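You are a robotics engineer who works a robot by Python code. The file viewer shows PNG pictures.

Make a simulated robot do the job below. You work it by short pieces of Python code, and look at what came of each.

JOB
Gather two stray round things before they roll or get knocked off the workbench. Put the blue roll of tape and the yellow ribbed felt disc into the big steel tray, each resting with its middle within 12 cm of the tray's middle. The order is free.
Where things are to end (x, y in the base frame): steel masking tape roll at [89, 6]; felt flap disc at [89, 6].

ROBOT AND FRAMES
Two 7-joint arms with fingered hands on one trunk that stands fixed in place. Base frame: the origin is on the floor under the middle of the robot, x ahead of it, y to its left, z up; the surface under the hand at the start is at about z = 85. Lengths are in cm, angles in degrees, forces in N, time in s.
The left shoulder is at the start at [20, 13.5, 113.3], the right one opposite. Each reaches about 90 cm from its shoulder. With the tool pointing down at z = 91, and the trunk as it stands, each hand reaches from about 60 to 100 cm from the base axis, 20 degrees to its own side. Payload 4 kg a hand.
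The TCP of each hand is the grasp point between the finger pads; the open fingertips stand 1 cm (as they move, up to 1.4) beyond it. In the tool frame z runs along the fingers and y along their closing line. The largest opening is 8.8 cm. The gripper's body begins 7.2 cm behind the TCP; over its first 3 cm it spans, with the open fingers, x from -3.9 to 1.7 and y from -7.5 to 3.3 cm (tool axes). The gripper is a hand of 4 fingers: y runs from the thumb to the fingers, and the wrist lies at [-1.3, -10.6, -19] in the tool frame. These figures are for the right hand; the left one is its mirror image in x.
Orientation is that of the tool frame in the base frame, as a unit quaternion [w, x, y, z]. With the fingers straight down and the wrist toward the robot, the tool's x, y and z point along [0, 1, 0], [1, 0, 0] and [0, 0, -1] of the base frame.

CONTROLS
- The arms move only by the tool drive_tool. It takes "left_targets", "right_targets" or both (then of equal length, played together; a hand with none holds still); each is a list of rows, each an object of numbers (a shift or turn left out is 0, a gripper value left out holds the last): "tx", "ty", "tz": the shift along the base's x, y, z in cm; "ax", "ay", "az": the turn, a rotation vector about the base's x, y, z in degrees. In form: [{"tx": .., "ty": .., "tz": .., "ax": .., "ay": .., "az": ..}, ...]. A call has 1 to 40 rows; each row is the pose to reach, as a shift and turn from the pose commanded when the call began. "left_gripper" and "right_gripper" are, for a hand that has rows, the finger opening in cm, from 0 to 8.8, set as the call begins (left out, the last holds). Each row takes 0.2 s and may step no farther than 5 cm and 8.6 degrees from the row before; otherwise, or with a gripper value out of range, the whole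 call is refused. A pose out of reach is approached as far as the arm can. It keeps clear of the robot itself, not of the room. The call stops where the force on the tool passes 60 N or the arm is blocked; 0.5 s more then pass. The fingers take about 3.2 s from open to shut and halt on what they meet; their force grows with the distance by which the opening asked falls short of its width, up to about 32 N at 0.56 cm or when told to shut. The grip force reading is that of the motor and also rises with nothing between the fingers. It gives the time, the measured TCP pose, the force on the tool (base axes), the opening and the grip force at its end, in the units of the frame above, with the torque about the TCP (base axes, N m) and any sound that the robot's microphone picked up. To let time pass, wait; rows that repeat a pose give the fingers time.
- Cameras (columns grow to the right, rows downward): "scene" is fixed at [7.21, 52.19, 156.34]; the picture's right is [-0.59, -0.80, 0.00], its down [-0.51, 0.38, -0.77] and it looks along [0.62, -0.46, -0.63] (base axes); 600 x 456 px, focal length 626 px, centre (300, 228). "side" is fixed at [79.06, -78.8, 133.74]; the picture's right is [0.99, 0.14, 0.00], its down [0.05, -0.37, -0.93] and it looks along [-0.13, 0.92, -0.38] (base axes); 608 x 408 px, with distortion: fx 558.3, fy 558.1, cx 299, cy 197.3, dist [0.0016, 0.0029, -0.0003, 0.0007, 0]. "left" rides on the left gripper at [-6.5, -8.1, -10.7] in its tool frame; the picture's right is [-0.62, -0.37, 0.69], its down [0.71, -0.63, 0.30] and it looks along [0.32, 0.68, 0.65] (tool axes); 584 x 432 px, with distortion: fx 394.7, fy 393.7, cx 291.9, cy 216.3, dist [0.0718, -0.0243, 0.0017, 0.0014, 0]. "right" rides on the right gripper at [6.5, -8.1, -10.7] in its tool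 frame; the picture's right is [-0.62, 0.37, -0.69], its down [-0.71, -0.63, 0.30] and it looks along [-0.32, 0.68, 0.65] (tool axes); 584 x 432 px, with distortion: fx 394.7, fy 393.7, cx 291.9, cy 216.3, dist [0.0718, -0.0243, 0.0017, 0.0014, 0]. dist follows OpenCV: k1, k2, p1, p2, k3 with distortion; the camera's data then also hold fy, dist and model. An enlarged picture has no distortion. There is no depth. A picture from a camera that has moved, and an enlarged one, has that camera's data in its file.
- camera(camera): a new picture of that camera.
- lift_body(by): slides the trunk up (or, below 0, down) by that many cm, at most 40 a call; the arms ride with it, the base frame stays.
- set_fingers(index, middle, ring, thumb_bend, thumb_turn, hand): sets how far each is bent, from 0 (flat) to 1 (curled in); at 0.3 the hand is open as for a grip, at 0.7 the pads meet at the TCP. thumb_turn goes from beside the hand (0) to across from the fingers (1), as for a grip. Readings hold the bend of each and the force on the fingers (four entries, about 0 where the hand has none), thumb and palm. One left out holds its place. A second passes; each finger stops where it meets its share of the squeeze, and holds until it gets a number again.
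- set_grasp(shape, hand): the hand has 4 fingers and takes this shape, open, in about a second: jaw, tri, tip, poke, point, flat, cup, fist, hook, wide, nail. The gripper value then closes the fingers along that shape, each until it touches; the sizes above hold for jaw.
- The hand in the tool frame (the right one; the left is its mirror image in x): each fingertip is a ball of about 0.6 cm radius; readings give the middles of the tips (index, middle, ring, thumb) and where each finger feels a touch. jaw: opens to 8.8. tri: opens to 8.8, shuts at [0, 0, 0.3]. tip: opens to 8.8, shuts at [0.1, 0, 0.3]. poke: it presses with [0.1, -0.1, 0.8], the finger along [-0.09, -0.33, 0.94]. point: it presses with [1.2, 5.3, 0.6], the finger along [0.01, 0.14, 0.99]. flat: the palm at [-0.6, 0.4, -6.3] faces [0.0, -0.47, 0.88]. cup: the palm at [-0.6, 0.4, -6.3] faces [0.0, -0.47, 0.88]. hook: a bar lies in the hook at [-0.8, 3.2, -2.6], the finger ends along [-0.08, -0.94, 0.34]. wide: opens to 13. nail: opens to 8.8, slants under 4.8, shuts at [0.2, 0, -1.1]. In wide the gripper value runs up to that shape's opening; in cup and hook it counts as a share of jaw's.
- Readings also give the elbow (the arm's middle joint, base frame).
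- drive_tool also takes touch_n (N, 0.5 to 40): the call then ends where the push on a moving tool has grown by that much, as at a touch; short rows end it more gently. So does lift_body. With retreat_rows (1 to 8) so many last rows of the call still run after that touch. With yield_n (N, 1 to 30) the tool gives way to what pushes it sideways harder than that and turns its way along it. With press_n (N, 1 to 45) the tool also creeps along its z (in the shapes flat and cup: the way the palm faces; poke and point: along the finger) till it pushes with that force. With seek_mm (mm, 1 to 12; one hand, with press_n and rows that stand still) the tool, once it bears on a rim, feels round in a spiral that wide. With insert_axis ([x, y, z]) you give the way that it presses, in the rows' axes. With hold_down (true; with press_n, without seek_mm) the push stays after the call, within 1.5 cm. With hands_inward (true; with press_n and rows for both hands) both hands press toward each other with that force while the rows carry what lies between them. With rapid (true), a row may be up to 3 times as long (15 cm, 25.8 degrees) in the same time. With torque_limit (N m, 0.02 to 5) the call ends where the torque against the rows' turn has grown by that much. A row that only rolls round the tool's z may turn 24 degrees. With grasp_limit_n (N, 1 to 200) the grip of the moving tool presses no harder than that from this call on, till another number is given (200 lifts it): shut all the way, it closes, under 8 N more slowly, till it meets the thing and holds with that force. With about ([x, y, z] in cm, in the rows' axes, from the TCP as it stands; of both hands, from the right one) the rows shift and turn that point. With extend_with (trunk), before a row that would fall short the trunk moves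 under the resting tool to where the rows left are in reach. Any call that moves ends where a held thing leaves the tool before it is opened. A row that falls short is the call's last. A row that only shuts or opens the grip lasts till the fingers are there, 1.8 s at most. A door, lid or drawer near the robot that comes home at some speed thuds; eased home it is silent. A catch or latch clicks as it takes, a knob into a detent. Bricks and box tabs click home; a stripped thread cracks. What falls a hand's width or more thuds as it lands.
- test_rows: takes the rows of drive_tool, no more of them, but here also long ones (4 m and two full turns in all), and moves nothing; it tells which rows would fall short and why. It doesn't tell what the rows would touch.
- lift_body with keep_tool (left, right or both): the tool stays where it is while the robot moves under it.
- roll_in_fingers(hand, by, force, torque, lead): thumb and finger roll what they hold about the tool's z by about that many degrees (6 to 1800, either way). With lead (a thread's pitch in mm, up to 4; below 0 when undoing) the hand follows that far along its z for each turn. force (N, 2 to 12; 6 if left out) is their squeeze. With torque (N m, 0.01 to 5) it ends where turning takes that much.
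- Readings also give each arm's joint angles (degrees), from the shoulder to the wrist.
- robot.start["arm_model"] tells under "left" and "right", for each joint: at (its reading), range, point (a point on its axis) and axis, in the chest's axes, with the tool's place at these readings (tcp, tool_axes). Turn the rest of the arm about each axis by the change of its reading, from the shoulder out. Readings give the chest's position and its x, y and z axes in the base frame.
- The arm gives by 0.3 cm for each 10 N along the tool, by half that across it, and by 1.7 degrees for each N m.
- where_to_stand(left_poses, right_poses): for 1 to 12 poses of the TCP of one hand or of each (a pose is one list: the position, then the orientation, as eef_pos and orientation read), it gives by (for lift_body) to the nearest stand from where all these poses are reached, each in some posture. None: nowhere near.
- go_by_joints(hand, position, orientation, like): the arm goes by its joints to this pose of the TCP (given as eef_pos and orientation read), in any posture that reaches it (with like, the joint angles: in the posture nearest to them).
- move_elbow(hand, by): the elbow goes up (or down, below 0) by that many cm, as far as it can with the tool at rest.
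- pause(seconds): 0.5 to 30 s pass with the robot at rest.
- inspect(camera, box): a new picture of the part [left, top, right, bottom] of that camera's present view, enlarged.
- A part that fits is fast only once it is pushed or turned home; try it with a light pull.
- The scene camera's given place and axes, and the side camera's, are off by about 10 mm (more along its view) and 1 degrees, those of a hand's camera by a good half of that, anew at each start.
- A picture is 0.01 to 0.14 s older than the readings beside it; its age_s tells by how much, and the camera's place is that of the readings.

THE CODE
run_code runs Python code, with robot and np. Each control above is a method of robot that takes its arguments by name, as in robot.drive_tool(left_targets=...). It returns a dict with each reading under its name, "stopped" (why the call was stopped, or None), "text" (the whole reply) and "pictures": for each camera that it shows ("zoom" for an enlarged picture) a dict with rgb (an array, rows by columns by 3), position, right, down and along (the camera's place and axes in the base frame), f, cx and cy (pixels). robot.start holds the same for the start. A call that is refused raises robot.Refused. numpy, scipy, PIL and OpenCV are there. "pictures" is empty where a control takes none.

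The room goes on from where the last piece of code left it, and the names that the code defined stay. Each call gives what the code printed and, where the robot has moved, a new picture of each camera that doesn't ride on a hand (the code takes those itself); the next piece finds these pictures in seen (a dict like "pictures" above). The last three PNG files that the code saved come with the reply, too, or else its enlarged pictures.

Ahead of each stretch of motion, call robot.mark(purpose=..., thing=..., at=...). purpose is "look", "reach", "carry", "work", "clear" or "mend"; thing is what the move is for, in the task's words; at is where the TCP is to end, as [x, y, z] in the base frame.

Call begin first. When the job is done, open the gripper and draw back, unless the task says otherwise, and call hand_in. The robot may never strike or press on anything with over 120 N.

Request:
begin()

```text
The code runs in /workdir/runs/start0.
clock: 0.0
left_eef_pos: [54.22, 35.74, 119.72]
left_orientation: [0.0, 0.707, 0.707, -0.001]
left_contact_force: [0.3, -0.2, -0.1]
left_moment: [0.02, 0.03, 0.02]
left_opening: 8.77
left_gripper_force: 0.1
left_shape: jaw
left_bend: [0.3, 0.3, 0.3, 0.3, 0.97]
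left_finger forces: [0.0, 0.0, 0.0, 0.1, 0.0, 0.0]
left_fingertips: [[-0.51, 4.86, 0.23], [0.94, 4.99, 0.34], [2.28, 5.01, 0.05], [-0.01, -5.0, 0.07]]
left_joint angles: [42.2, -1.2, -2.6, 117.2, 38.6, 42.8, -68.8]
left_elbow: [22.17, 15.52, 149.44]
right_eef_pos: [58.26, -7.26, 120.27]
right_orientation: [0.0, 0.708, 0.707, 0.0]
right_contact_force: [0.0, -0.1, -0.3]
right_moment: [0.0, -0.02, 0.02]
right_opening: 8.76
right_gripper_force: 0.1
right_shape: jaw
right_bend: [0.3, 0.3, 0.3, 0.3, 0.97]
right_finger forces: [0.0, 0.0, 0.1, 0.0, 0.0, 0.0]
right_fingertips: [[0.44, 4.95, 0.24], [-1.0, 4.99, 0.24], [-2.31, 5.05, -0.02], [-0.04, -5.0, 0.09]]
right_joint angles: [-8.6, -9.9, 1.4, 124.9, -11.9, 29.0, 18.5]
right_elbow: [17.43, -13.9, 149.41]
trunk travel left (down, up): [-58.8, 18.2]
chest position: [20.28, 0.06, 113.36]
chest axes: [[1.0, 0.0, -0.0011], [0.0, 1.0, -0.0002], [0.0011, 0.0002, 1.0]]
at 0 s; pictures: scene, side
```

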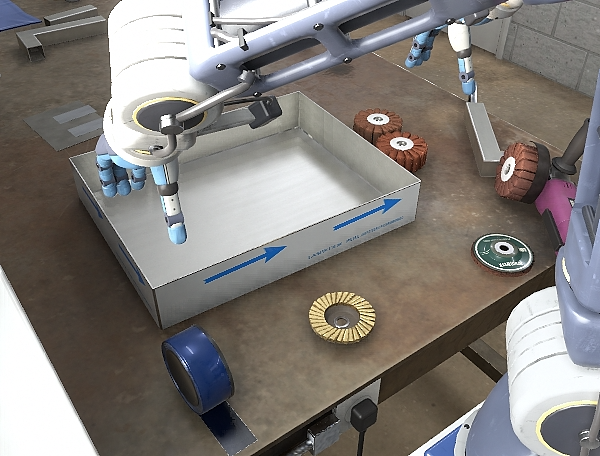

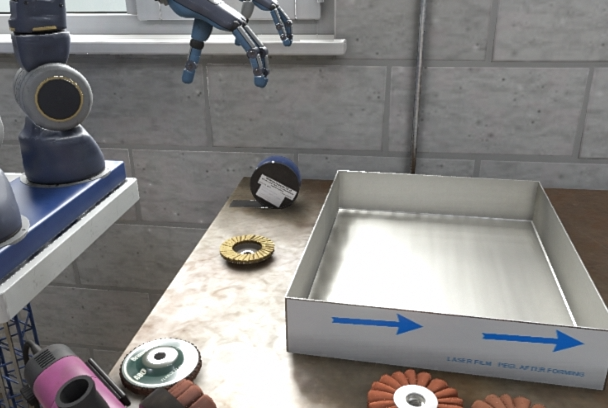

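```python
import json
print(robot.start.keys())
for k,v in robot.start['pictures'].items():
    print(k,{a:b for a,b in v.items() if a!='rgb'})
print(robot.start['arm_model'])
from PIL import Image
Z={}
for name,cam,box in [('s_tape','scene',[140,310,290,456]),('s_disc','scene',[290,275,400,360]),('d_tape','side',[220,140,320,220]),('d_disc','side',[205,220,290,280])]:
    r=robot.inspect(camera=cam,box=box)
    Z[name]=r['pictures']['zoom']
    print(name,Z[name]['rgb'].shape,{a:b for a,b in Z[name].items() if a!='rgb'})
    Image.fromarray(Z[name]['rgb']).save(name+'.png')
```

```text
dict_keys(['stopped', 'text', 'clock', 'left_eef_pos', 'left_orientation', 'left_contact_force', 'left_moment', 'left_opening', 'left_gripper_force', 'left_shape', 'left_bend', 'left_finger forces', 'left_fingertips', 'left_joint angles', 'left_elbow', 'right_eef_pos', 'right_orientation', 'right_contact_force', 'right_moment', 'right_opening', 'right_gripper_force', 'right_shape', 'right_bend', 'right_finger forces', 'right_fingertips', 'right_joint angles', 'right_elbow', 'trunk travel left (down, up)', 'chest position', 'chest axes', 'pictures', 'arm_model'])
scene {'position': array([  7.21,  52.19, 156.34]), 'right': array([-0.5937, -0.8047,  0.    ]), 'down': array([-0.5108,  0.3768, -0.7727]), 'along': array([ 0.6218, -0.4588, -0.6347]), 'f': 626.4, 'cx': 300.0, 'cy': 228.0, 'age_s': 0.111}
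right {'position': array([ 50.21,  -0.93, 131.13]), 'right': array([ 0.3695, -0.6196,  0.6926]), 'down': array([-0.6289, -0.7154, -0.3044]), 'along': array([ 0.6841, -0.3231, -0.6539]), 'f': 394.7, 'cx': 291.9, 'cy': 216.3, 'fy': 393.7, 'dist': array([ 0.0718, -0.0243,  0.0017,  0.0014,  0.    ]), 'model': 'radial', 'age_s': 0.106}
left {'position': array([ 46.24,  29.31, 130.27]), 'right': array([-0.3691, -0.6198, -0.6926]), 'down': array([-0.6304,  0.7146, -0.3034]), 'along': array([ 0.6829,  0.3246, -0.6544]), 'f': 394.7, 'cx': 291.9, 'cy': 216.3, 'fy': 393.7, 'dist': array([ 0.0718, -0.0243,  0.0017,  0.0014,  0.    ]), 'model': 'radial', 'age_s': 0.124}
side {'position': array([ 79.06, -78.8 , 133.74]), 'right': array([0.9899, 0.1415, 0.    ]), 'down': array([ 0.0536, -0.3749, -0.9255]), 'along': array([-0.131 ,  0.9162, -0.3787]), 'f': 558.3, 'cx': 299.0, 'cy': 197.3, 'fy': 558.1, 'dist': array([ 0.0016,  0.0029, -0.0003,  0.0007,  0.    ]), 'model': 'radial', 'age_s': 0.113}
{'left': {'at': [42.25, -1.24, -2.62, 117.2, 38.55, 42.83, -68.82], 'range': [[-124.0, 124.0], [-84.0, 118.0], [-147.0, 147.0], [2.0, 147.0], [-164.0, 164.0], [-115.0, 115.0], [-172.0, 172.0]], 'point': [[-0.1, 13.48, -14.95], [-0.12, 13.48, 0.05], [-0.31, 13.32, 10.86], [1.89, 15.56, 36.17], [9.55, 23.19, 35.02], [23.42, 36.97, 25.53], [27.64, 36.97, 19.94]], 'axis': [[-0.0011, -0.0002, 1.0], [-0.6724, 0.7402, -0.0006], [0.0171, 0.0147, -0.9997], [-0.7055, 0.7087, -0.0016], [-0.638, -0.6341, 0.437], [-0.7441, 0.3614, -0.5619], [-0.6027, -0.0002, 0.798]], 'slides': [False, False, False, False, False, False, False], 'tcp': [34.03, 35.72, 6.56], 'tool_axes': [[0.0, 1.0, 0.0002], [1.0, 0.0, 0.0011], [0.0011, 0.0002, -1.0]]}, 'right': {'at': [-8.55, -9.94, 1.36, 124.85, -11.89, 29.0, 18.5], 'range':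 [[-124.0, 124.0], [-84.0, 118.0], [-147.0, 147.0], [2.0, 147.0], [-164.0, 164.0], [-115.0, 115.0], [-172.0, 172.0]], 'point': [[-0.1, -13.52, -14.95], [-0.12, -13.52, 0.05], [-1.98, -13.8, 10.69], [-2.72, -13.82, 36.18], [7.96, -11.96, 35.24], [27.39, -8.61, 26.1], [31.61, -8.61, 20.52]], 'axis': [[0.0011, 0.0002, -1.0], [-0.1487, 0.9889, 0.0], [-0.1717, -0.0258, 0.9848], [-0.1718, 0.9851, -0.0041], [0.8942, 0.1542, -0.4204], [-0.2533, 0.9484, -0.1909], [0.603, 0.0004, -0.7977]], 'slides': [False, False, False, False, False, False, False], 'tcp': [38.01, -7.34, 7.14], 'tool_axes': [[-0.0002, 1.0, 0.0004], [1.0, 0.0002, 0.0015], [0.0015, 0.0004, -1.0]]}}
s_tape (456, 600, 3) {'position': array([  7.21,  52.19, 156.34]), 'right': array([-0.5937, -0.8047,  0.    ]), 'down': array([-0.5108,  0.3768, -0.7727]), 'along': array([ 0.6218, -0.4588, -0.6347]), 'f': 1956.5, 'cx': 565.5, 'cy': -256.1, 'age_s': 0.111}
s_disc (456, 600, 3) {'position': array([  7.21,  52.19, 156.34]), 'right': array([-0.5937, -0.8047,  0.    ]), 'down': array([-0.5108,  0.3768, -0.7727]), 'along': array([ 0.6218, -0.4588, -0.6347]), 'f': 3360.6, 'cx': 58.6, 'cy': -252.1, 'age_s': 0.111}
d_tape (410, 608, 3) {'position': array([ 79.06, -78.8 , 133.74]), 'right': array([0.9899, 0.1415, 0.    ]), 'down': array([ 0.0536, -0.3749, -0.9255]), 'along': array([-0.131 ,  0.9162, -0.3787]), 'f': 2858.7, 'cx': 452.5, 'cy': 293.3, 'age_s': 0.113}
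d_disc (410, 608, 3) {'position': array([ 79.06, -78.8 , 133.74]), 'right': array([0.9899, 0.1415, 0.    ]), 'down': array([ 0.0536, -0.3749, -0.9255]), 'along': array([-0.131 ,  0.9162, -0.3787]), 'f': 3810.4, 'cx': 655.5, 'cy': -155.1, 'age_s': 0.113}
at 0 s; pictures: s_disc.png, d_tape.png, d_disc.png
```

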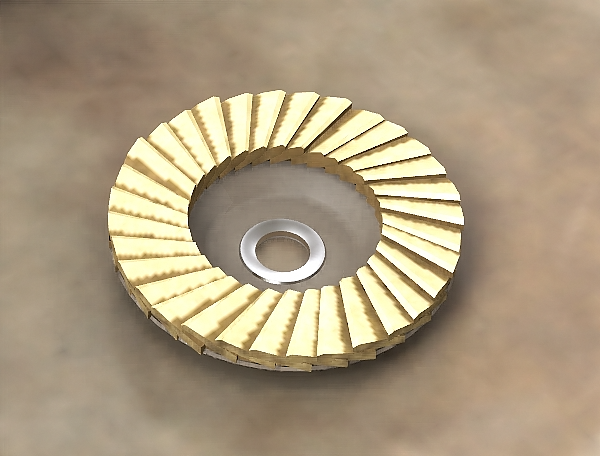

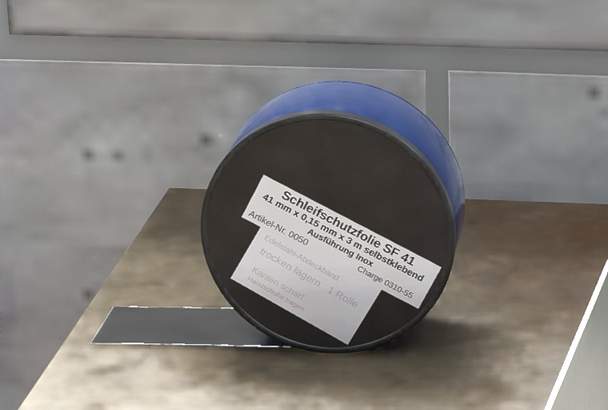

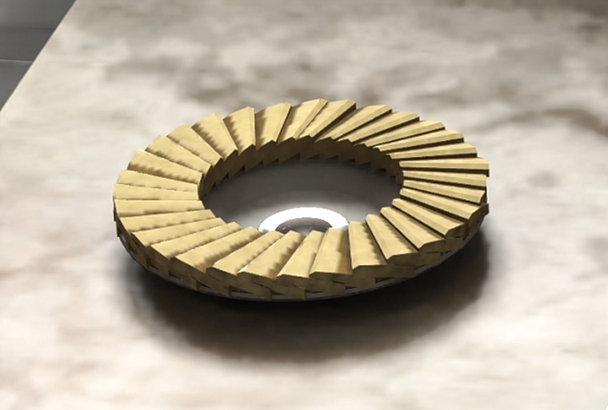

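View /workdir/runs/start0/s_tape.png

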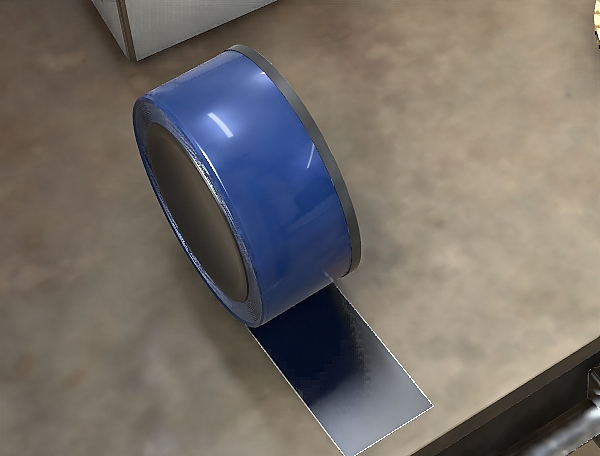

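```python
P0=robot.start['pictures']
for k in ['left','right']:
    Image.fromarray(P0[k]['rgb']).save(k+'0.png')
Image.fromarray(P0['scene']['rgb']).resize((1200,912),Image.LANCZOS).save('scene0.png')
```

```text
at 0 s; pictures: left0.png, right0.png, scene0.png
```

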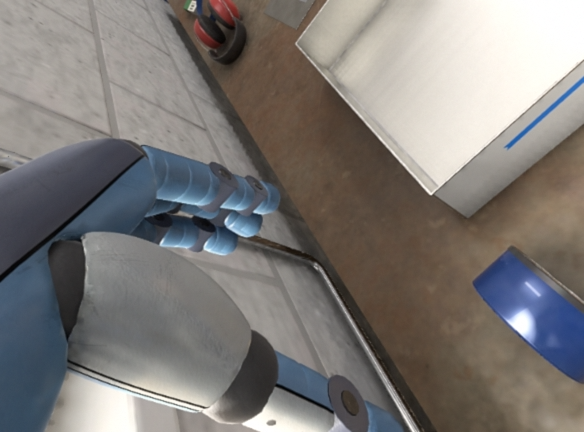

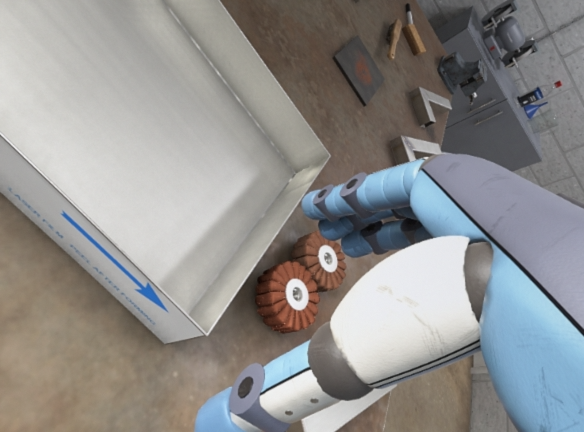

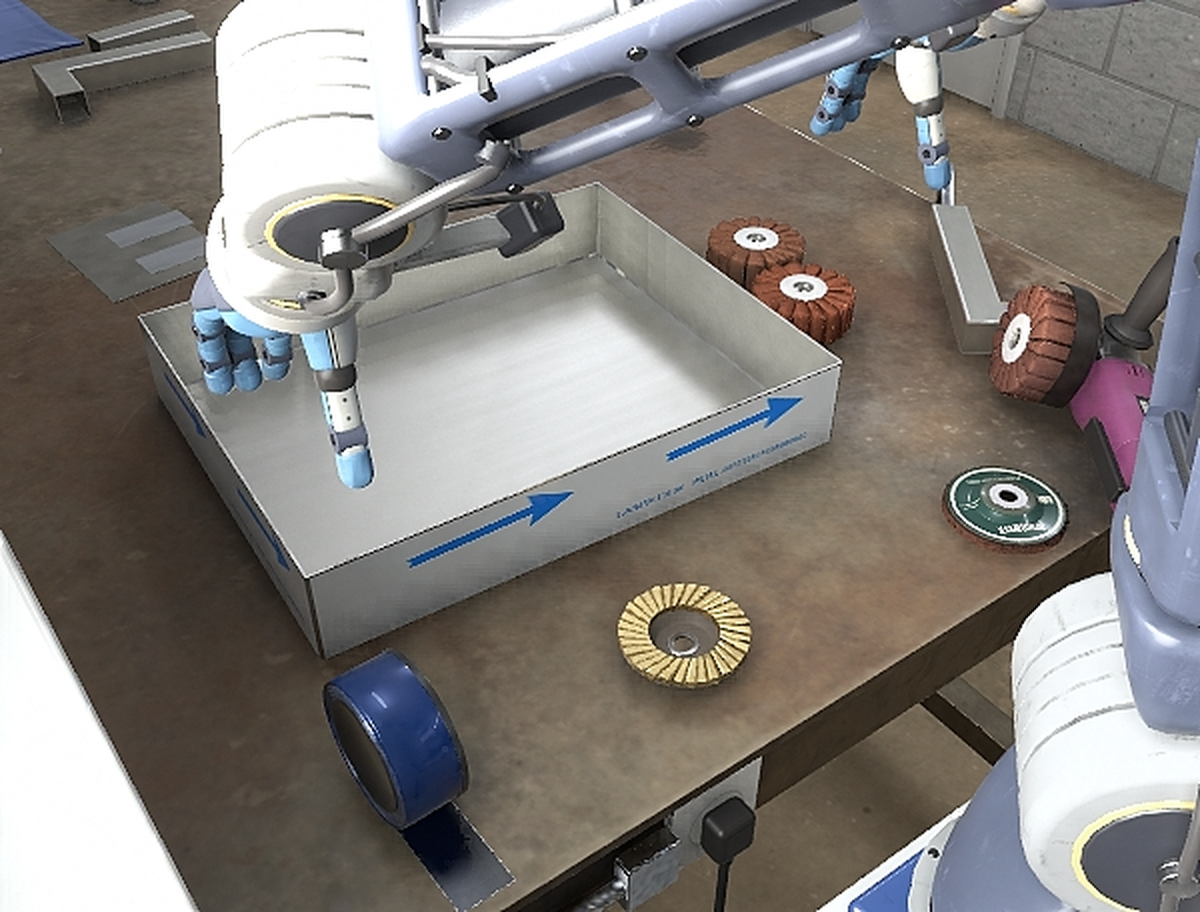

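```python
import cv2
from scipy.spatial.transform import Rotation as Rot
from scipy.optimize import least_squares
np.set_printoptions(precision=2,suppress=True)
def Kof(c): return np.array([[c['f'],0,c['cx']],[0,c.get('fy',c['f']),c['cy']],[0,0,1.]])
def Rof(c): return np.array([c['right'],c['down'],c['along']])
def ray(c,uv):
    p=cv2.undistortPoints(np.array([[uv]],float),Kof(c),np.array(c.get('dist',np.zeros(5)),float))[0,0]
    d=Rof(c).T@np.array([p[0],p[1],1]); return np.array(c['position'],float),d/np.linalg.norm(d)
def proj(c,X):
    X=np.atleast_2d(np.array(X,float)); Y=(X-c['position'])@Rof(c).T
    return cv2.projectPoints(Y,np.zeros(3),np.zeros(3),Kof(c),np.array(c.get('dist',np.zeros(5)),float))[0][:,0]
def onz(c,uv,z):
    o,d=ray(c,uv); return o+d*(z-o[2])/d[2]
def tri(obs):
    A=np.zeros((3,3));b=np.zeros(3);rs=[ray(c,uv) for c,uv in obs]
    for o,d in rs:
        M=np.eye(3)-np.outer(d,d);A+=M;b+=M@o
    X=np.linalg.solve(A,b)
    return X,np.array([np.linalg.norm(np.cross(X-o,d)) for o,d in rs])
S,D,L,R=P0['scene'],P0['side'],P0['left'],P0['right']
print('NL top',tri([(S,(154,288.5)),(D,(338,171)),(L,(433,195))]))
print('NL bot',tri([(S,(162.5,328.5)),(L,(468,217))]))
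print('FL top',tri([(S,(69.5,158)),(D,(541,181)),(L,(296,43))]))
print('NR top',tri([(S,(420.5,181)),(D,(286,297)),(R,(207,334))]))
print('NR bot',tri([(S,(415.5,220.5)),(D,(287,351)),(R,(166,343))]))
print('FR top',tri([(S,(298.5,91.5)),(R,(330,156))]))
print('disc hole',tri([(Z['s_disc'],(282,251)),(Z['d_disc'],(304,226))]))
print('tail corners',tri([(Z['s_tape'],(433,405)),(Z['d_tape'],(92,343))]),tri([(Z['s_tape'],(348,458)),(Z['d_tape'],(113,307))]))
for name,cam,box in [('s_NL','scene',[120,270,200,340]),('s_NR','scene',[380,165,460,230]),('d_NL','side',[310,155,390,225])]:
    r=robot.inspect(camera=cam,box=box)
    Z[name]=r['pictures']['zoom']
    Image.fromarray(Z[name]['rgb']).save(name+'.png')
```

```text
NL top (array([70.73, 31.84, 93.86]), array([0.8 , 0.95, 0.36]))
NL bot (array([70.35, 31.58, 85.23]), array([0.33, 0.33]))
FL top (array([110.8 ,  29.3 ,  94.38]), array([1.29, 1.09, 0.49]))
NR top (array([ 67.73, -17.68,  93.76]), array([1.01, 1.  , 0.12]))
NR bot (array([ 67.65, -17.63,  85.09]), array([1.14, 1.13, 0.17]))
FR top (array([104.74, -19.26,  94.71]), array([0.24, 0.24]))
disc hole (array([56.11,  9.22, 85.31]), array([0.94, 0.94]))
tail corners (array([47.06, 30.37, 84.98]), array([0.83, 0.83])) (array([47.02, 34.38, 85.02]), array([0.77, 0.77]))
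at 0 s; pictures: s_NL.png, s_NR.png, d_NL.png
```

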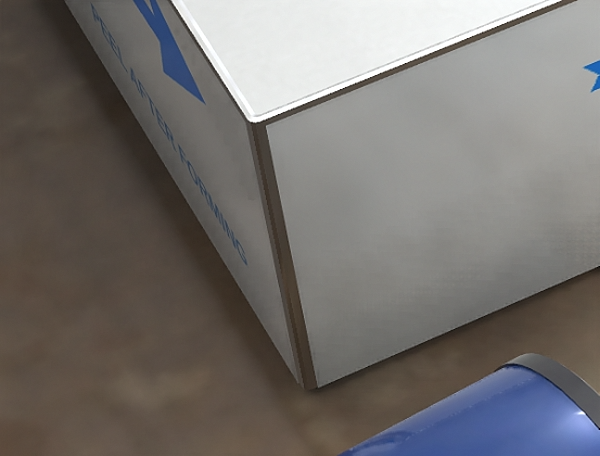

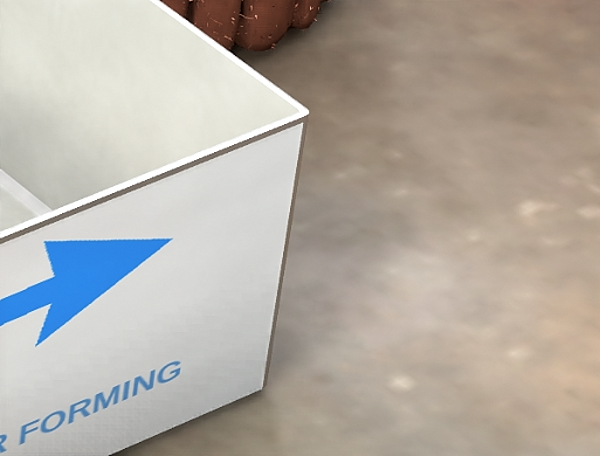

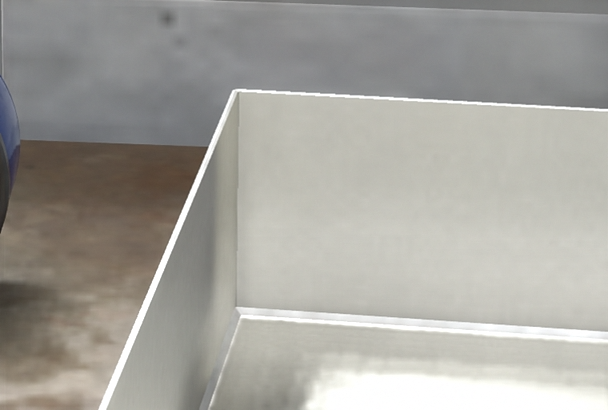

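```python
def toolR(q): return Rot.from_quat([q[1],q[2],q[3],q[0]]).as_matrix()
def tips(r,h): return np.array(r[h+'_eef_pos'])+np.array(r[h+'_fingertips'])@toolR(r[h+'_orientation']).T
st=robot.start
TL,TR=tips(st,'left'),tips(st,'right');print(TL,TR)
def show(c,pts,name,col=(255,0,0),rad=None):
    im=c['rgb'].copy()
    pts=np.atleast_2d(pts)
    for X,p in zip(pts,proj(c,pts)):
        if np.all(np.abs(p)<5000):
            rr=2 if rad is None else int(round(rad*c['f']/((X-c['position'])@c['along'])))
            cv2.circle(im,(int(round(p[0])),int(round(p[1]))),max(rr,1),col,1)
    Image.fromarray(im).save(name)
for name,cam,box in [('s_L','scene',[80,150,210,250]),('s_R','scene',[390,20,500,105]),('d_H','side',[170,5,305,95])]:
    r=robot.inspect(camera=cam,box=box)
    Z[name]=r['pictures']['zoom']
    show(Z[name],np.vstack([TL,TR]),name+'.png',rad=0.6)
    print(name,proj(Z[name],np.vstack([TL,TR])))
```

```text
[[ 59.08  35.23 119.48]
 [ 59.21  36.68 119.37]
 [ 59.23  38.02 119.66]
 [ 49.22  35.73 119.66]] [[ 63.21  -6.83 120.03]
 [ 63.25  -8.27 120.03]
 [ 63.31  -9.58 120.29]
 [ 53.26  -7.29 120.18]]
s_L [[ 234.56  157.23]
 [ 171.79  181.34]
 [ 111.09  191.64]
 [ 420.22  390.01]
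 [1485.78 -410.55]
 [1519.85 -423.17]
 [1550.87 -442.93]
 [1750.16 -295.98]]
s_R [[-1386.42   882.4 ]
 [-1460.27   910.77]
 [-1531.68   922.89]
 [-1167.99  1156.26]
 [   85.6    214.43]
 [  125.7    199.58]
 [  162.19   176.34]
 [  396.64   349.21]]
d_H [[499.4  183.4 ]
 [507.73 181.99]
 [513.03 171.85]
 [287.3  174.2 ]
 [391.8  347.8 ]
 [382.51 357.17]
 [374.29 356.75]
 [ 57.23 336.67]]
at 0 s; pictures: s_L.png, s_R.png, d_H.png
```

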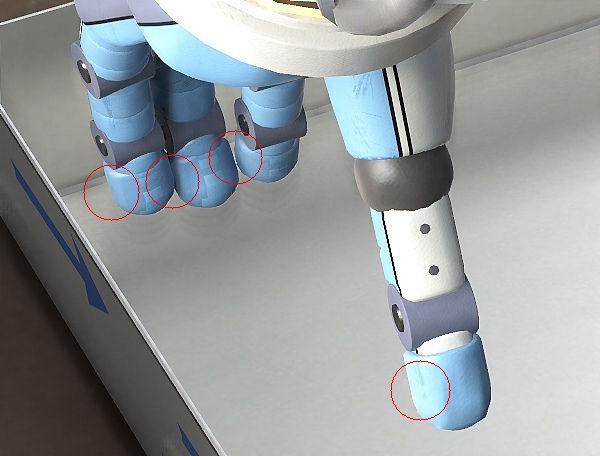

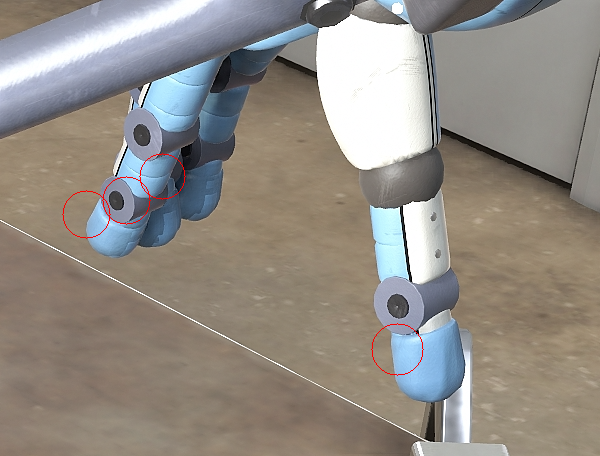

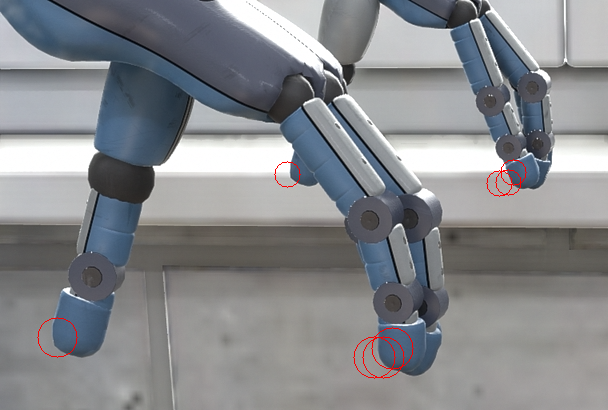

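```python
for name,cam,box in [('l_NL','left',[400,150,520,240]),('l_tape','left',[440,235,584,400]),('r_NR','right',[130,280,240,360])]:
    r=robot.inspect(camera=cam,box=box)
    Z[name]=r['pictures']['zoom']
    print(name,{a:b for a,b in Z[name].items() if a!='rgb'})
    Image.fromarray(Z[name]['rgb']).save(name+'.png')
```

```text
l_NL {'position': array([ 46.24,  29.31, 130.27]), 'right': array([-0.37, -0.62, -0.69]), 'down': array([-0.63,  0.71, -0.3 ]), 'along': array([ 0.68,  0.32, -0.65]), 'f': 1921.9, 'cx': -512.2, 'cy': 321.7, 'age_s': 0.124}
l_tape {'position': array([ 46.24,  29.31, 130.27]), 'right': array([-0.37, -0.62, -0.69]), 'down': array([-0.63,  0.71, -0.3 ]), 'along': array([ 0.68,  0.32, -0.65]), 'f': 1064.8, 'cx': -189.5, 'cy': -48.2, 'age_s': 0.124}
r_NR {'position': array([ 50.21,  -0.93, 131.13]), 'right': array([ 0.37, -0.62,  0.69]), 'down': array([-0.63, -0.72, -0.3 ]), 'along': array([ 0.68, -0.32, -0.65]), 'f': 2122.5, 'cx': 860.4, 'cy': -334.1, 'age_s': 0.106}
at 0 s; pictures: l_NL.png, l_tape.png, r_NR.png
```

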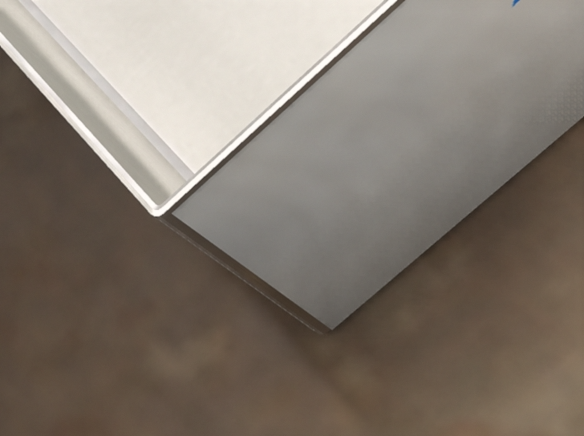

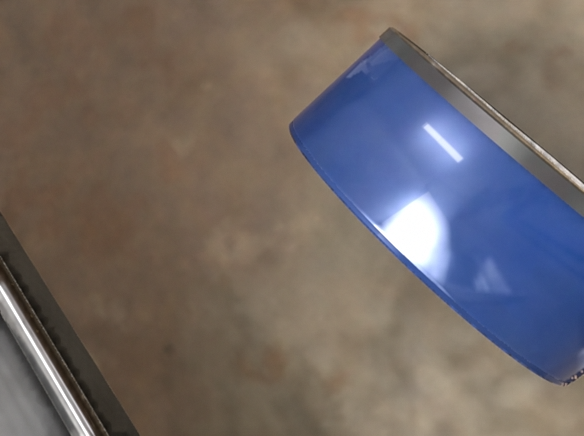

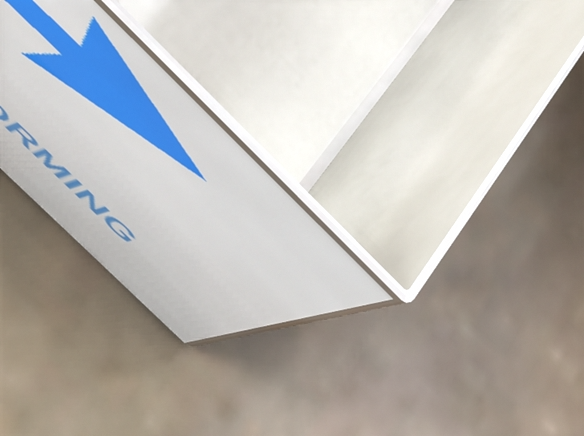

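```python
def zoom(name,cam,box):
    Z[name]=robot.inspect(camera=cam,box=box)['pictures']['zoom']; return Z[name]
def mosaic(names,fn,cols=2):
    W,H=608,456
    rows=(len(names)+cols-1)//cols
    im=np.zeros((rows*H,cols*W,3),np.uint8)
    for i,n in enumerate(names):
        a=Z[n]['rgb'] if isinstance(n,str) else n
        im[(i//cols)*H:(i//cols)*H+a.shape[0],(i%cols)*W:(i%cols)*W+a.shape[1]]=a
    Image.fromarray(im).save(fn)
zoom('l_FL','left',[260,10,350,76]);zoom('r_FR','right',[285,122,375,188]);zoom('s_FL','scene',[25,124,115,192]);zoom('s_FR','scene',[255,60,345,128])
mosaic(['l_FL','r_FR','s_FL','s_FR'],'m1.png')
zoom('d_FL','side',[495,160,585,220]);zoom('d_NR','side',[240,290,345,360]);zoom('l_T','left',[190,170,310,260]);zoom('r_T','right',[275,170,395,260])
show(Z['l_T'],TL,'t.png',rad=.6);a=np.array(Image.open('t.png'));show(Z['r_T'],TR,'t.png',rad=.6);b=np.array(Image.open('t.png'))
import os;os.remove('t.png')
mosaic(['d_FL','d_NR',a,b],'m2.png')
```

```text
at 0 s; pictures: m1.png, m2.png
```

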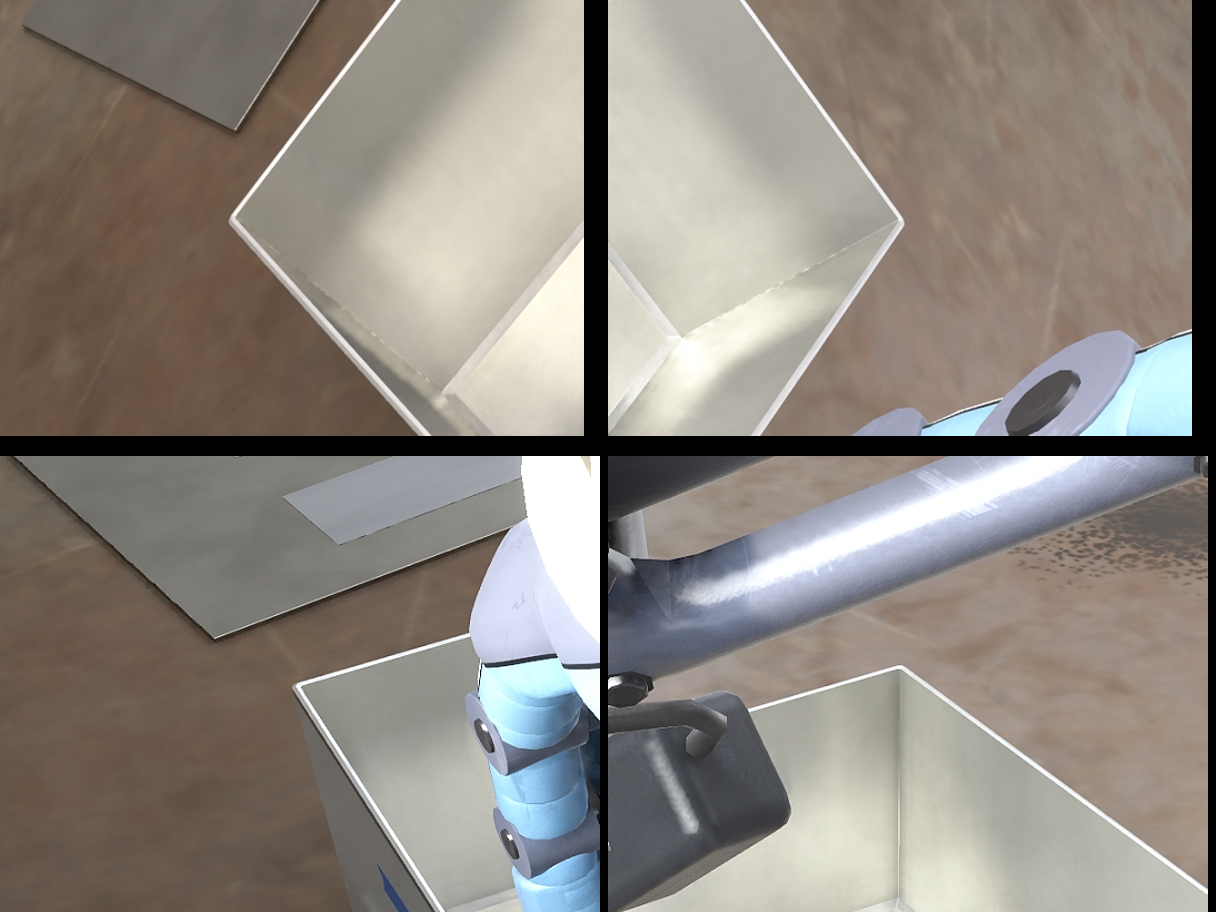

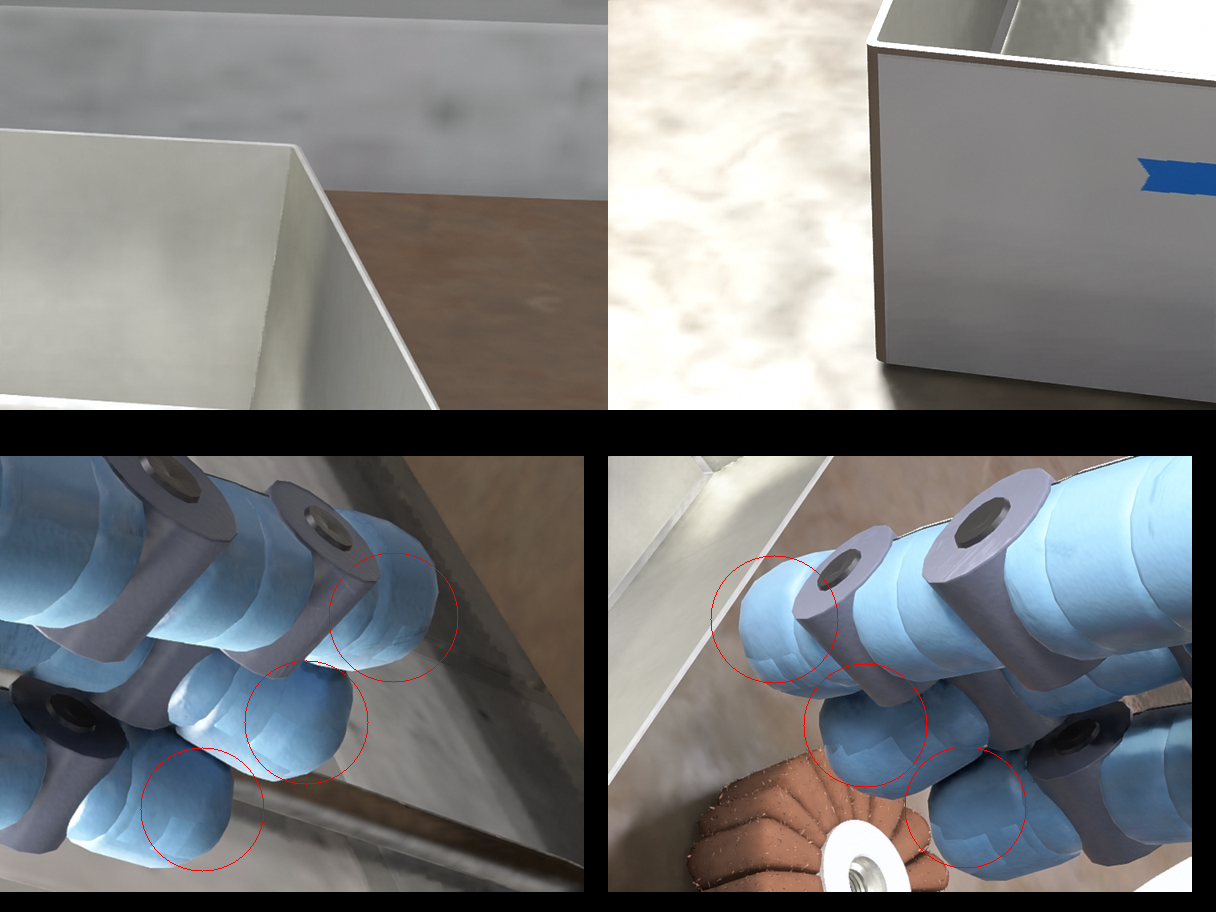

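```python
CAMS={'s':0,'d':1,'l':2,'r':3}
def corr(c,p):
    # p: rotvec (cam frame), shift (cam frame)
    R0=Rof(c); R1=Rot.from_rotvec(p[:3]).as_matrix()@R0
    d=dict(c); d['position']=np.array(c['position'])+R0.T@p[3:6]; d['right'],d['down'],d['along']=R1
    return d
# tray model: cx,cy,yaw,a,b,z0,h
def traypts(t):
    cx,cy,yaw,a,b,z0,h=t; c,s=np.cos(yaw),np.sin(yaw)
    f=lambda i,j,z: np.array([cx+c*i*a-s*j*b,cy+s*i*a+c*j*b,z])
    return {'NLt':f(-1,1,z0+h),'NLb':f(-1,1,z0),'NRt':f(-1,-1,z0+h),'NRb':f(-1,-1,z0),'FLt':f(1,1,z0+h),'FRt':f(1,-1,z0+h)}
obs=[('s_NL','NLt',(255,123)),('s_NL','NLb',(306,390)),('s_NR','NRt',(309,112)),('s_NR','NRb',(266,388)),('d_NL','NLt',(234,90)),
('l_NL','NLt',(157,216)),('l_NL','NLb',(325,335)),('r_NR','NRt',(409,303)),('r_NR','NRb',(186,347)),
('l_FL','FLt',(229,220)),('r_FR','FRt',(296,222)),('s_FL','FLt',(293,229)),('s_FR','FRt',(293,209)),('d_FL','FLt',(297,145)),('d_NR','NRt',(260,44)),('d_NR','NRb',(270,362)),
('s_NR','arrow',(173,239)),('r_NR','arrow',(206,181)),('l_FL','plate',(236,130)),('s_FL','plate',(214,182)),
('s_tape','t1',(433,405)),('d_tape','t1',(92,343)),('s_tape','t2',(347,458)),('d_tape','t2',(113,307))]
fobs=[('s_L',TL[0],(269,153)),('s_L',TL[1],(204,178)),('s_L',TL[2],(141,186)),('s_L',TL[3],(454,394)),
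('s_R',TR[0],(112,231)),('s_R',TR[1],(153,221)),('s_R',TR[2],(196,197)),('s_R',TR[3],(431,370)),
('d_H',TL[0],(522,171)),('d_H',TL[3],(306,170)),('d_H',TR[2],(402,347)),('d_H',TR[3],(78,334)),
('l_T',TL[0],(368,140)),('l_T',TL[1],(285,255)),('l_T',TL[2],(168,342)),('r_T',TR[0],(200,170)),('r_T',TR[1],(278,275)),('r_T',TR[2],(385,358))]
def unpack(x):
    pts=traypts(x[24:31]); z0=x[29]
    pts['arrow']=x[31:34];pts['plate']=np.r_[x[34:36],z0+0.2];pts['t1']=np.r_[x[36:38],z0+.03];pts['t2']=np.r_[x[38:40],z0+.03]
    return pts
def res(x):
    pts=unpack(x);r=[]
    for n,k,uv in obs:
        c=corr(Z[n],x[6*CAMS[n[0]]:][:6]); r+=list((proj(c,pts[k])[0]-uv)/c['f']/0.001)
    for n,X,uv in fobs:
        c=corr(Z[n],x[6*CAMS[n[0]]:][:6]); dist=np.linalg.norm(X-c['position']); r+=list((proj(c,X)[0]-uv)/c['f']*dist/0.15)
    for i in range(4):
        s=1 if i<2 else .6
        r+=list(x[6*i:6*i+3]/np.radians(.7*s))+list(x[6*i+3:6*i+6]/(np.array([.7,.7,1.2])*s))
    r.append((x[29]-85)/.5)
    return np.array(r)
x0=np.r_[np.zeros(24),[89,6,-.06,19,25,85,9],[68,-12,91],[125,25],[47,30],[47,34]]
sol=least_squares(res,x0);xs=sol.x
print(sol.cost,res(xs));print(xs[24:31],np.degrees(xs[26]));print(unpack(xs))
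for i in range(4):print(np.degrees(xs[6*i:6*i+3]),xs[6*i+3:6*i+6])
print(np.sqrt(np.diag(np.linalg.inv(sol.jac.T@sol.jac)))[24:])
def C(n,k=None):
    c=Z[n] if isinstance(n,str) else n
    return corr(c,xs[6*CAMS[k or n[0]]:][:6])
print('disc hole',tri([(C('s_disc'),(282,251)),(C('d_disc'),(304,226))]))
```

```text
11.61309609808022 [-0.49 -0.59  0.42  0.74  0.05 -0.13  0.05  0.   -0.04 -0.13  0.14 -0.67
 -0.23  0.48 -1.21 -0.17  0.93  0.22  0.29  0.09  0.33 -0.13 -0.25 -0.06
 -0.14  0.15 -0.14 -0.14  0.12 -0.22 -0.12  0.69 -0.04 -0.02 -0.    0.02
 -0.03  0.11  0.12 -0.17 -0.13 -0.22 -0.35 -0.24  0.25  0.15  0.41 -0.31
 -0.3   0.47  0.12  0.19  0.59  0.42 -0.6  -0.78  0.9   0.4   0.74 -0.38
 -0.43 -0.16 -0.9   0.06 -0.56  1.12  0.54 -0.42 -0.56 -0.03  0.68 -0.48
 -0.09  0.35 -0.44 -0.02  0.24  0.21 -0.09  0.25  0.54  0.04 -0.16 -0.18
 -0.25  0.42  0.91 -0.28  0.11 -0.41  0.12  0.83 -0.99 -0.25  0.29  0.19
  0.77 -0.9  -0.67  0.22  0.06  0.74 -0.48 -0.86 -0.42 -1.1  -0.05 -0.82
  0.17]
[88.65  6.27 -0.06 19.91 24.91 85.08  8.8 ] -3.227303603861511
{'NLt': array([70.18, 32.26, 93.89]), 'NLb': array([70.18, 32.26, 85.08]), 'NRt': array([ 67.37, -17.48,  93.89]), 'NRb': array([ 67.37, -17.48,  85.08]), 'FLt': array([109.94,  30.02,  93.89]), 'FRt': array([107.13, -19.72,  93.89]), 'arrow': array([ 67.58, -13.41,  91.55]), 'plate': array([128.16,  27.95,  85.28]), 't1': array([46.3 , 30.46, 85.11]), 't2': array([46.27, 34.52, 85.11])}
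[-0.18  0.29  0.64] [-0.19  0.08 -0.49]
[ 0.08  0.58 -0.7 ] [-0.17  0.2   0.23]
[ 0.32 -0.38 -0.28] [0.09 0.03 0.53]
[-0.2  -0.36 -0.18] [-0.46 -0.02 -0.59]
[0.19 0.11 0.   0.09 0.08 0.17 0.07 0.19 0.18 0.28 0.41 0.21 0.12 0.11
 0.12 0.11]
disc hole (array([55.58,  9.31, 85.41]), array([0.03, 0.03]))
at 0 s; pictures: none, as the robot has not moved
```

```python
th=np.linspace(0,2*np.pi,720,endpoint=False)
def circ(c,n,r):
    n=np.array(n,float);n/=np.linalg.norm(n);u=np.cross(n,[1,0,0.1]);u/=np.linalg.norm(u);v=np.cross(n,u)
    return np.array(c)+r*(np.outer(np.cos(th),u)+np.outer(np.sin(th),v))
def cres(cam,pts,c,n,r):
    out=[]
    n=np.array(n,float)
    for uv in pts:
        o,d=ray(cam,uv);X=o+d*((np.array(c)-o)@n)/(d@n);out.append(np.linalg.norm(X-c)-r)
    return out
sp=[(108,213),(463,220),(285,91),(300,357),(140,138),(430,150),(135,287),(440,295),(205,337),(385,338),(215,97),(380,116)]
dp=[(113,197),(489,172),(320,99),(290,278),(180,126),(440,122),(165,250),(450,243),(235,273),(385,266)]
f=lambda p:cres(C('s_disc'),sp,p[:3],[0,0,1],p[3])+cres(C('d_disc'),dp,p[:3],[0,0,1],p[3])
s=least_squares(f,[55.6,9.3,87,5]);print('disc top',s.x,s.fun);disc=s.x
def draw(c,curves):
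    im=c['rgb'].copy()
    for cu in curves:
        p=proj(c,cu)
        for q in p[::4]:
            if np.all(np.abs(q)<3000): cv2.circle(im,(int(round(q[0])),int(round(q[1]))),1,(255,0,0),-1)
    return im
dcap=[(201,225),(455,240),(325,113),(335,352),(235,147),(420,157),(235,310),(420,318)]
sface=[(134,110),(143,97),(258,326),(245,322),(143,170),(180,248),(215,297),(200,148),(240,222),(260,290)]
scap=[(237,44),(272,66),(312,118),(345,185),(360,240),(355,270)]
lface=[(290,130),(330,190),(400,257),(480,330),(560,385)]
lcap=[(392,28),(450,70),(520,130),(580,183)]
def tapef(p):
    cx,cy,cz,yaw,r,w,r2=p;n=np.array([-np.sin(yaw),np.cos(yaw),0]);c=np.array([cx,cy,cz])
    out=[]
    for cam,pts,cc,rr in [('d_tape',dcap,c-n*w/2,r),('s_tape',scap,c-n*w/2,r),('s_tape',sface,c+n*w/2,r2),('l_tape',lface,c+n*w/2,r2)]:
        cm=C(cam);pp=proj(cm,circ(cc,n,rr)).astype(np.float32)
        for uv in pts: out.append(cv2.pointPolygonTest(pp.reshape(-1,1,2),(float(uv[0]),float(uv[1])),True)/cm['f']*np.linalg.norm(c-cm['position']))
    return out
s=least_squares(tapef,[56,32.3,90.3,0,5.2,4.6,5.1],diff_step=None,x_scale=1,jac=lambda p:np.array([(np.array(tapef(p+e*1e-2))-np.array(tapef(p-e*1e-2)))/2e-2 for e in np.eye(7)]).T)
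print('tape',s.x,np.degrees(s.x[3]),s.fun);tape=s.x
n=np.array([-np.sin(tape[3]),np.cos(tape[3]),0]);tc=[circ(tape[:3]-n*tape[5]/2,n,tape[4]),circ(tape[:3]+n*tape[5]/2,n,tape[6])]
dc=[circ(disc[:3],[0,0,1],disc[3]),circ(disc[:3]-[0,0,1],[0,0,1],disc[3])]
mosaic([draw(C('s_tape'),tc),draw(C('d_tape'),tc),draw(C('l_tape'),tc)],'m1.png')
mosaic([draw(C('s_disc'),dc),draw(C('d_disc'),dc)],'m2.png')
```

```text
disc top [55.66  9.26 86.69  5.04] [-0.12  0.   -0.06  0.06 -0.04  0.03 -0.08  0.01 -0.05  0.05 -0.02 -0.06
 -0.03 -0.07  0.13  0.07  0.12 -0.02 -0.25  0.25 -0.06  0.14]
tape [56.64 32.95 90.43  0.05  5.35  4.55  5.28] 2.6062606016585756 [ 0.02 -0.03 -0.    0.    0.03  0.04 -0.02  0.03 -0.03 -0.   -0.01  0.02
  0.02 -0.06  0.08 -0.03  0.02  0.05 -0.09 -0.12 -0.07 -0.16 -0.08  0.1
  0.06 -0.08  0.03 -0.02  0.  ]
at 0 s; pictures: m1.png, m2.png
```

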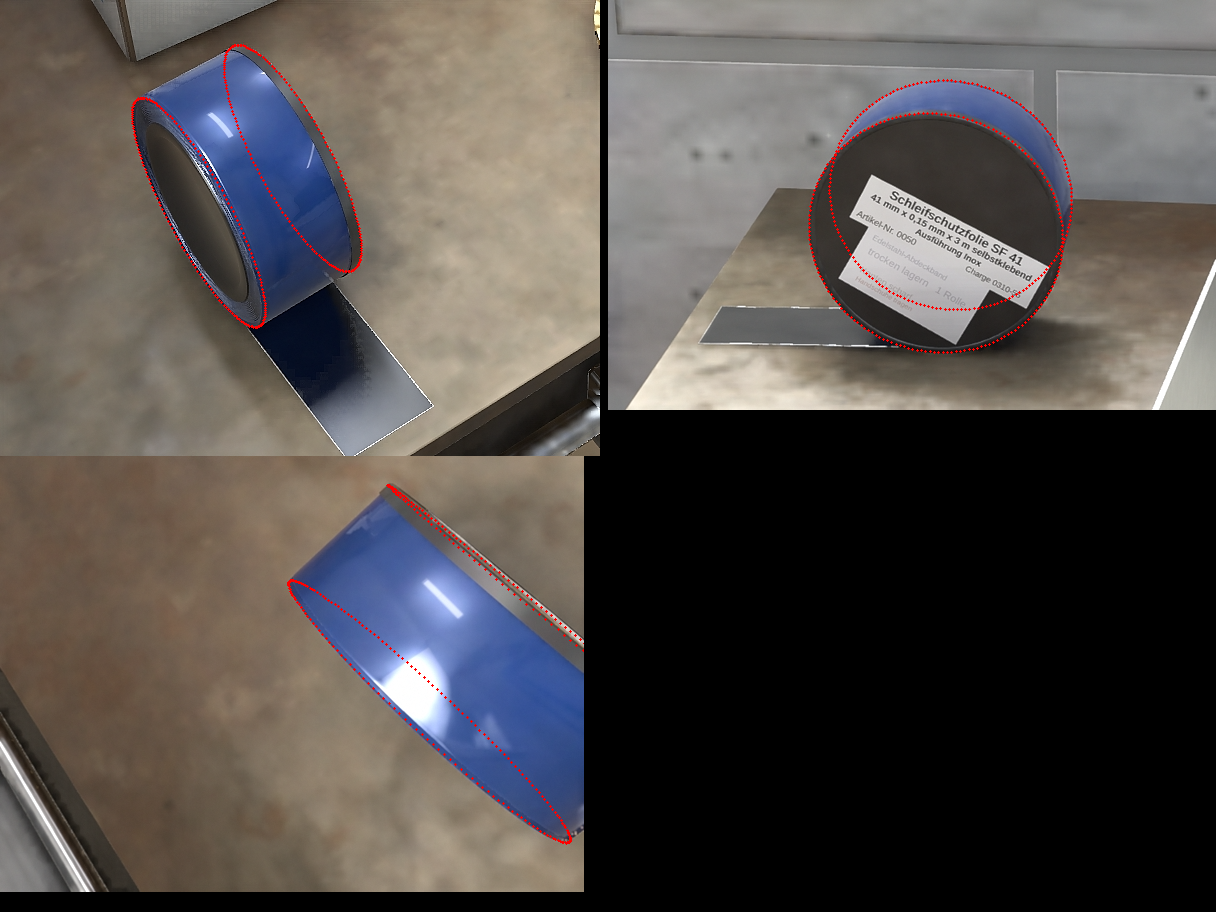

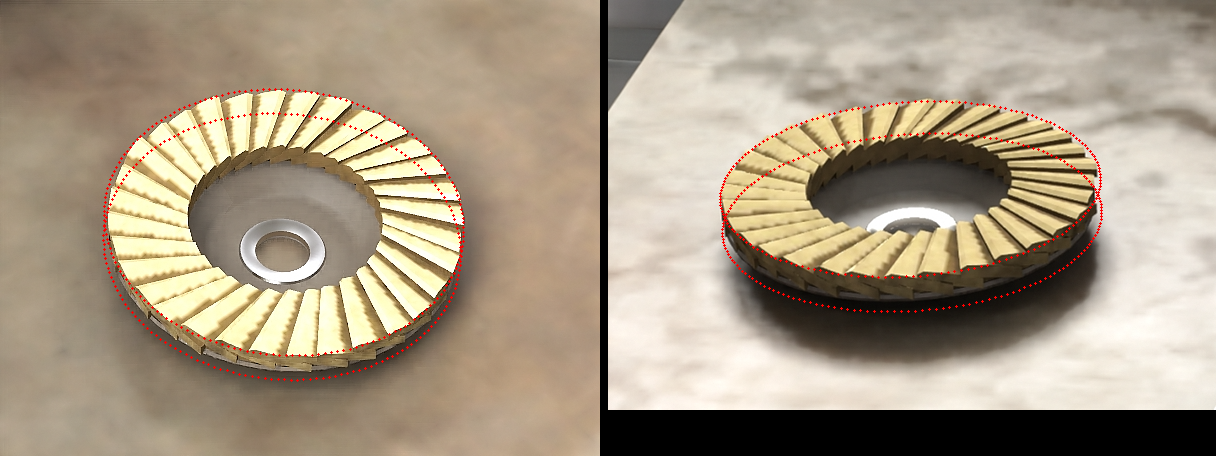

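```python
print('table corner',onz(C('d_tape'),(170,188),85.08),onz(C('d_tape'),(600,205),85.08),onz(C('d_tape'),(20,408),85.08))
Dc=C(D,'d');Sc=C(S,'s')
for y in (42,46,50,54):
    o,d=ray(Dc,(345,42));print('sill',o+d*(y-o[1])/d[1])
for z in (110,114,118):print('sill scene',onz(Sc,(0,268),z),onz(Sc,(97,455),z))
zoom('s_tape2','scene',[145,330,245,420]);Image.fromarray(np.clip((Z['s_tape2']['rgb']/255.)**0.6*255,0,255).astype(np.uint8)).resize((1200,912),Image.LANCZOS).save('m1.png')
cc=tape[:3]+n*tape[5]/2
print('inner r',np.array(cres(C('s_tape'),[(152,122),(245,301),(146,140),(248,280)],cc,n,0)))
R0=np.array([[0,1,0],[1,0,0],[0,0,-1.]]).T
def quat(Rm):
    q=Rot.from_matrix(Rm).as_quat();return [q[3],q[0],q[1],q[2]]
def Ryaw(a): return Rot.from_euler('z',a,degrees=True).as_matrix()@R0
def row(d,a=(0,0,0)): return dict(zip(['tx','ty','tz','ax','ay','az'],map(float,list(d)+list(a))))
pl=np.array(st['left_eef_pos']);pr=np.array(st['right_eef_pos'])
for yaw in (0,20,35):
    print('R',yaw,robot.test_rows(right_targets=[row(np.array(p)-pr,(0,0,a)) for p,a in [((55.6,9.3,96),yaw),((55.6,9.3,85.6),yaw),((57,9,101),yaw),((88,0,101),yaw),((88,0,86),yaw)]])['text'])
for yaw,y2 in ((92.6,92.6),(92.6,45),(92.6,0),(-87.4,-87.4),(-87.4,-45)):
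    print('L',yaw,y2,robot.test_rows(left_targets=[row(np.array(p)-pl,(0,0,a)) for p,a in [((56.6,33,103),yaw),((56.6,33,94),yaw),((57,33,108),yaw),((88,13,108),y2),((88,13,94.5),y2)]])['text'])
```

```text
table corner [45.12 49.68 85.08] [66.34 49.56 85.08] [45.16 23.61 85.08]
sill [ 70.54  42.   118.96]
sill [ 70.26  46.   118.48]
sill [ 69.99  50.   118.  ]
sill [ 69.71  54.   117.52]
sill scene [ 66.45  49.61 110.  ] [ 39.02  49.54 110.  ]
sill scene [ 61.34  49.87 114.  ] [ 36.27  49.8  114.  ]
sill scene [ 56.24  50.12 118.  ] [ 33.52  50.06 118.  ]
inner r [4.17 4.12 4.1  4.05]
R 0 every row is in reach
right fingertips at the last pose, as now bent (base frame): [[92.8, 0.4, 85.9], [92.9, -1.0, 85.8], [92.9, -2.4, 86.1], [82.9, -0.1, 86.0]]
R 20 every row is in reach
right fingertips at the last pose, as now bent (base frame): [[92.3, 2.1, 85.9], [92.9, 0.8, 85.8], [93.4, -0.5, 86.1], [83.2, -1.8, 86.0]]
R 35 every row is in reach
right fingertips at the last pose, as now bent (base frame): [[91.6, 3.2, 85.9], [92.5, 2.1, 85.8], [93.3, 0.9, 86.1], [83.8, -2.9, 86.0]]
L 92.6 92.6 left hand would fall short: row 4, 5 (row 4: the arm is stretched; short by 1.1 cm and 0.0 degrees; another posture of the arm reaches the last pose; with extend_with the robot looks for a place from which the rows are in reach)
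left fingertips at the last pose, as now bent (base frame): [[88.2, 17.9, 94.4], [86.8, 18.0, 94.3], [85.4, 17.9, 94.6], [88.2, 8.0, 94.5]]
L 92.6 45 every row is in reach
left fingertips at the last pose, as now bent (base frame): [[91.8, 16.1, 94.4], [90.8, 17.2, 94.3], [89.8, 18.2, 94.6], [84.4, 9.5, 94.5]]
L 92.6 0 every row is in reach
left fingertips at the last pose, as now bent (base frame): [[92.8, 12.5, 94.4], [92.9, 13.9, 94.3], [92.9, 15.3, 94.6], [82.9, 13.0, 94.5]]
L -87.4 -87.4 left hand would fall short: row 4, 5 (row 4: the arm is stretched; short by 3.2 cm and 0.0 degrees; no clear posture reaches the last pose from here; it does with the tool turned by [22.0, -20.0, 0.0] degrees about the base axes; with extend_with the robot looks for a place from which the rows are in reach)
left fingertips at the last pose, as now bent (base frame): [[87.7, 8.1, 94.4], [89.1, 8.0, 94.3], [90.5, 8.1, 94.6], [87.7, 18.0, 94.5]]
L -87.4 -45 every row is in reach
left fingertips at the last pose, as now bent (base frame): [[91.0, 9.2, 94.4], [92.1, 10.1, 94.3], [93.1, 11.1, 94.6], [84.4, 16.5, 94.5]]
at 0 s; pictures: scene, side, m1.png
```

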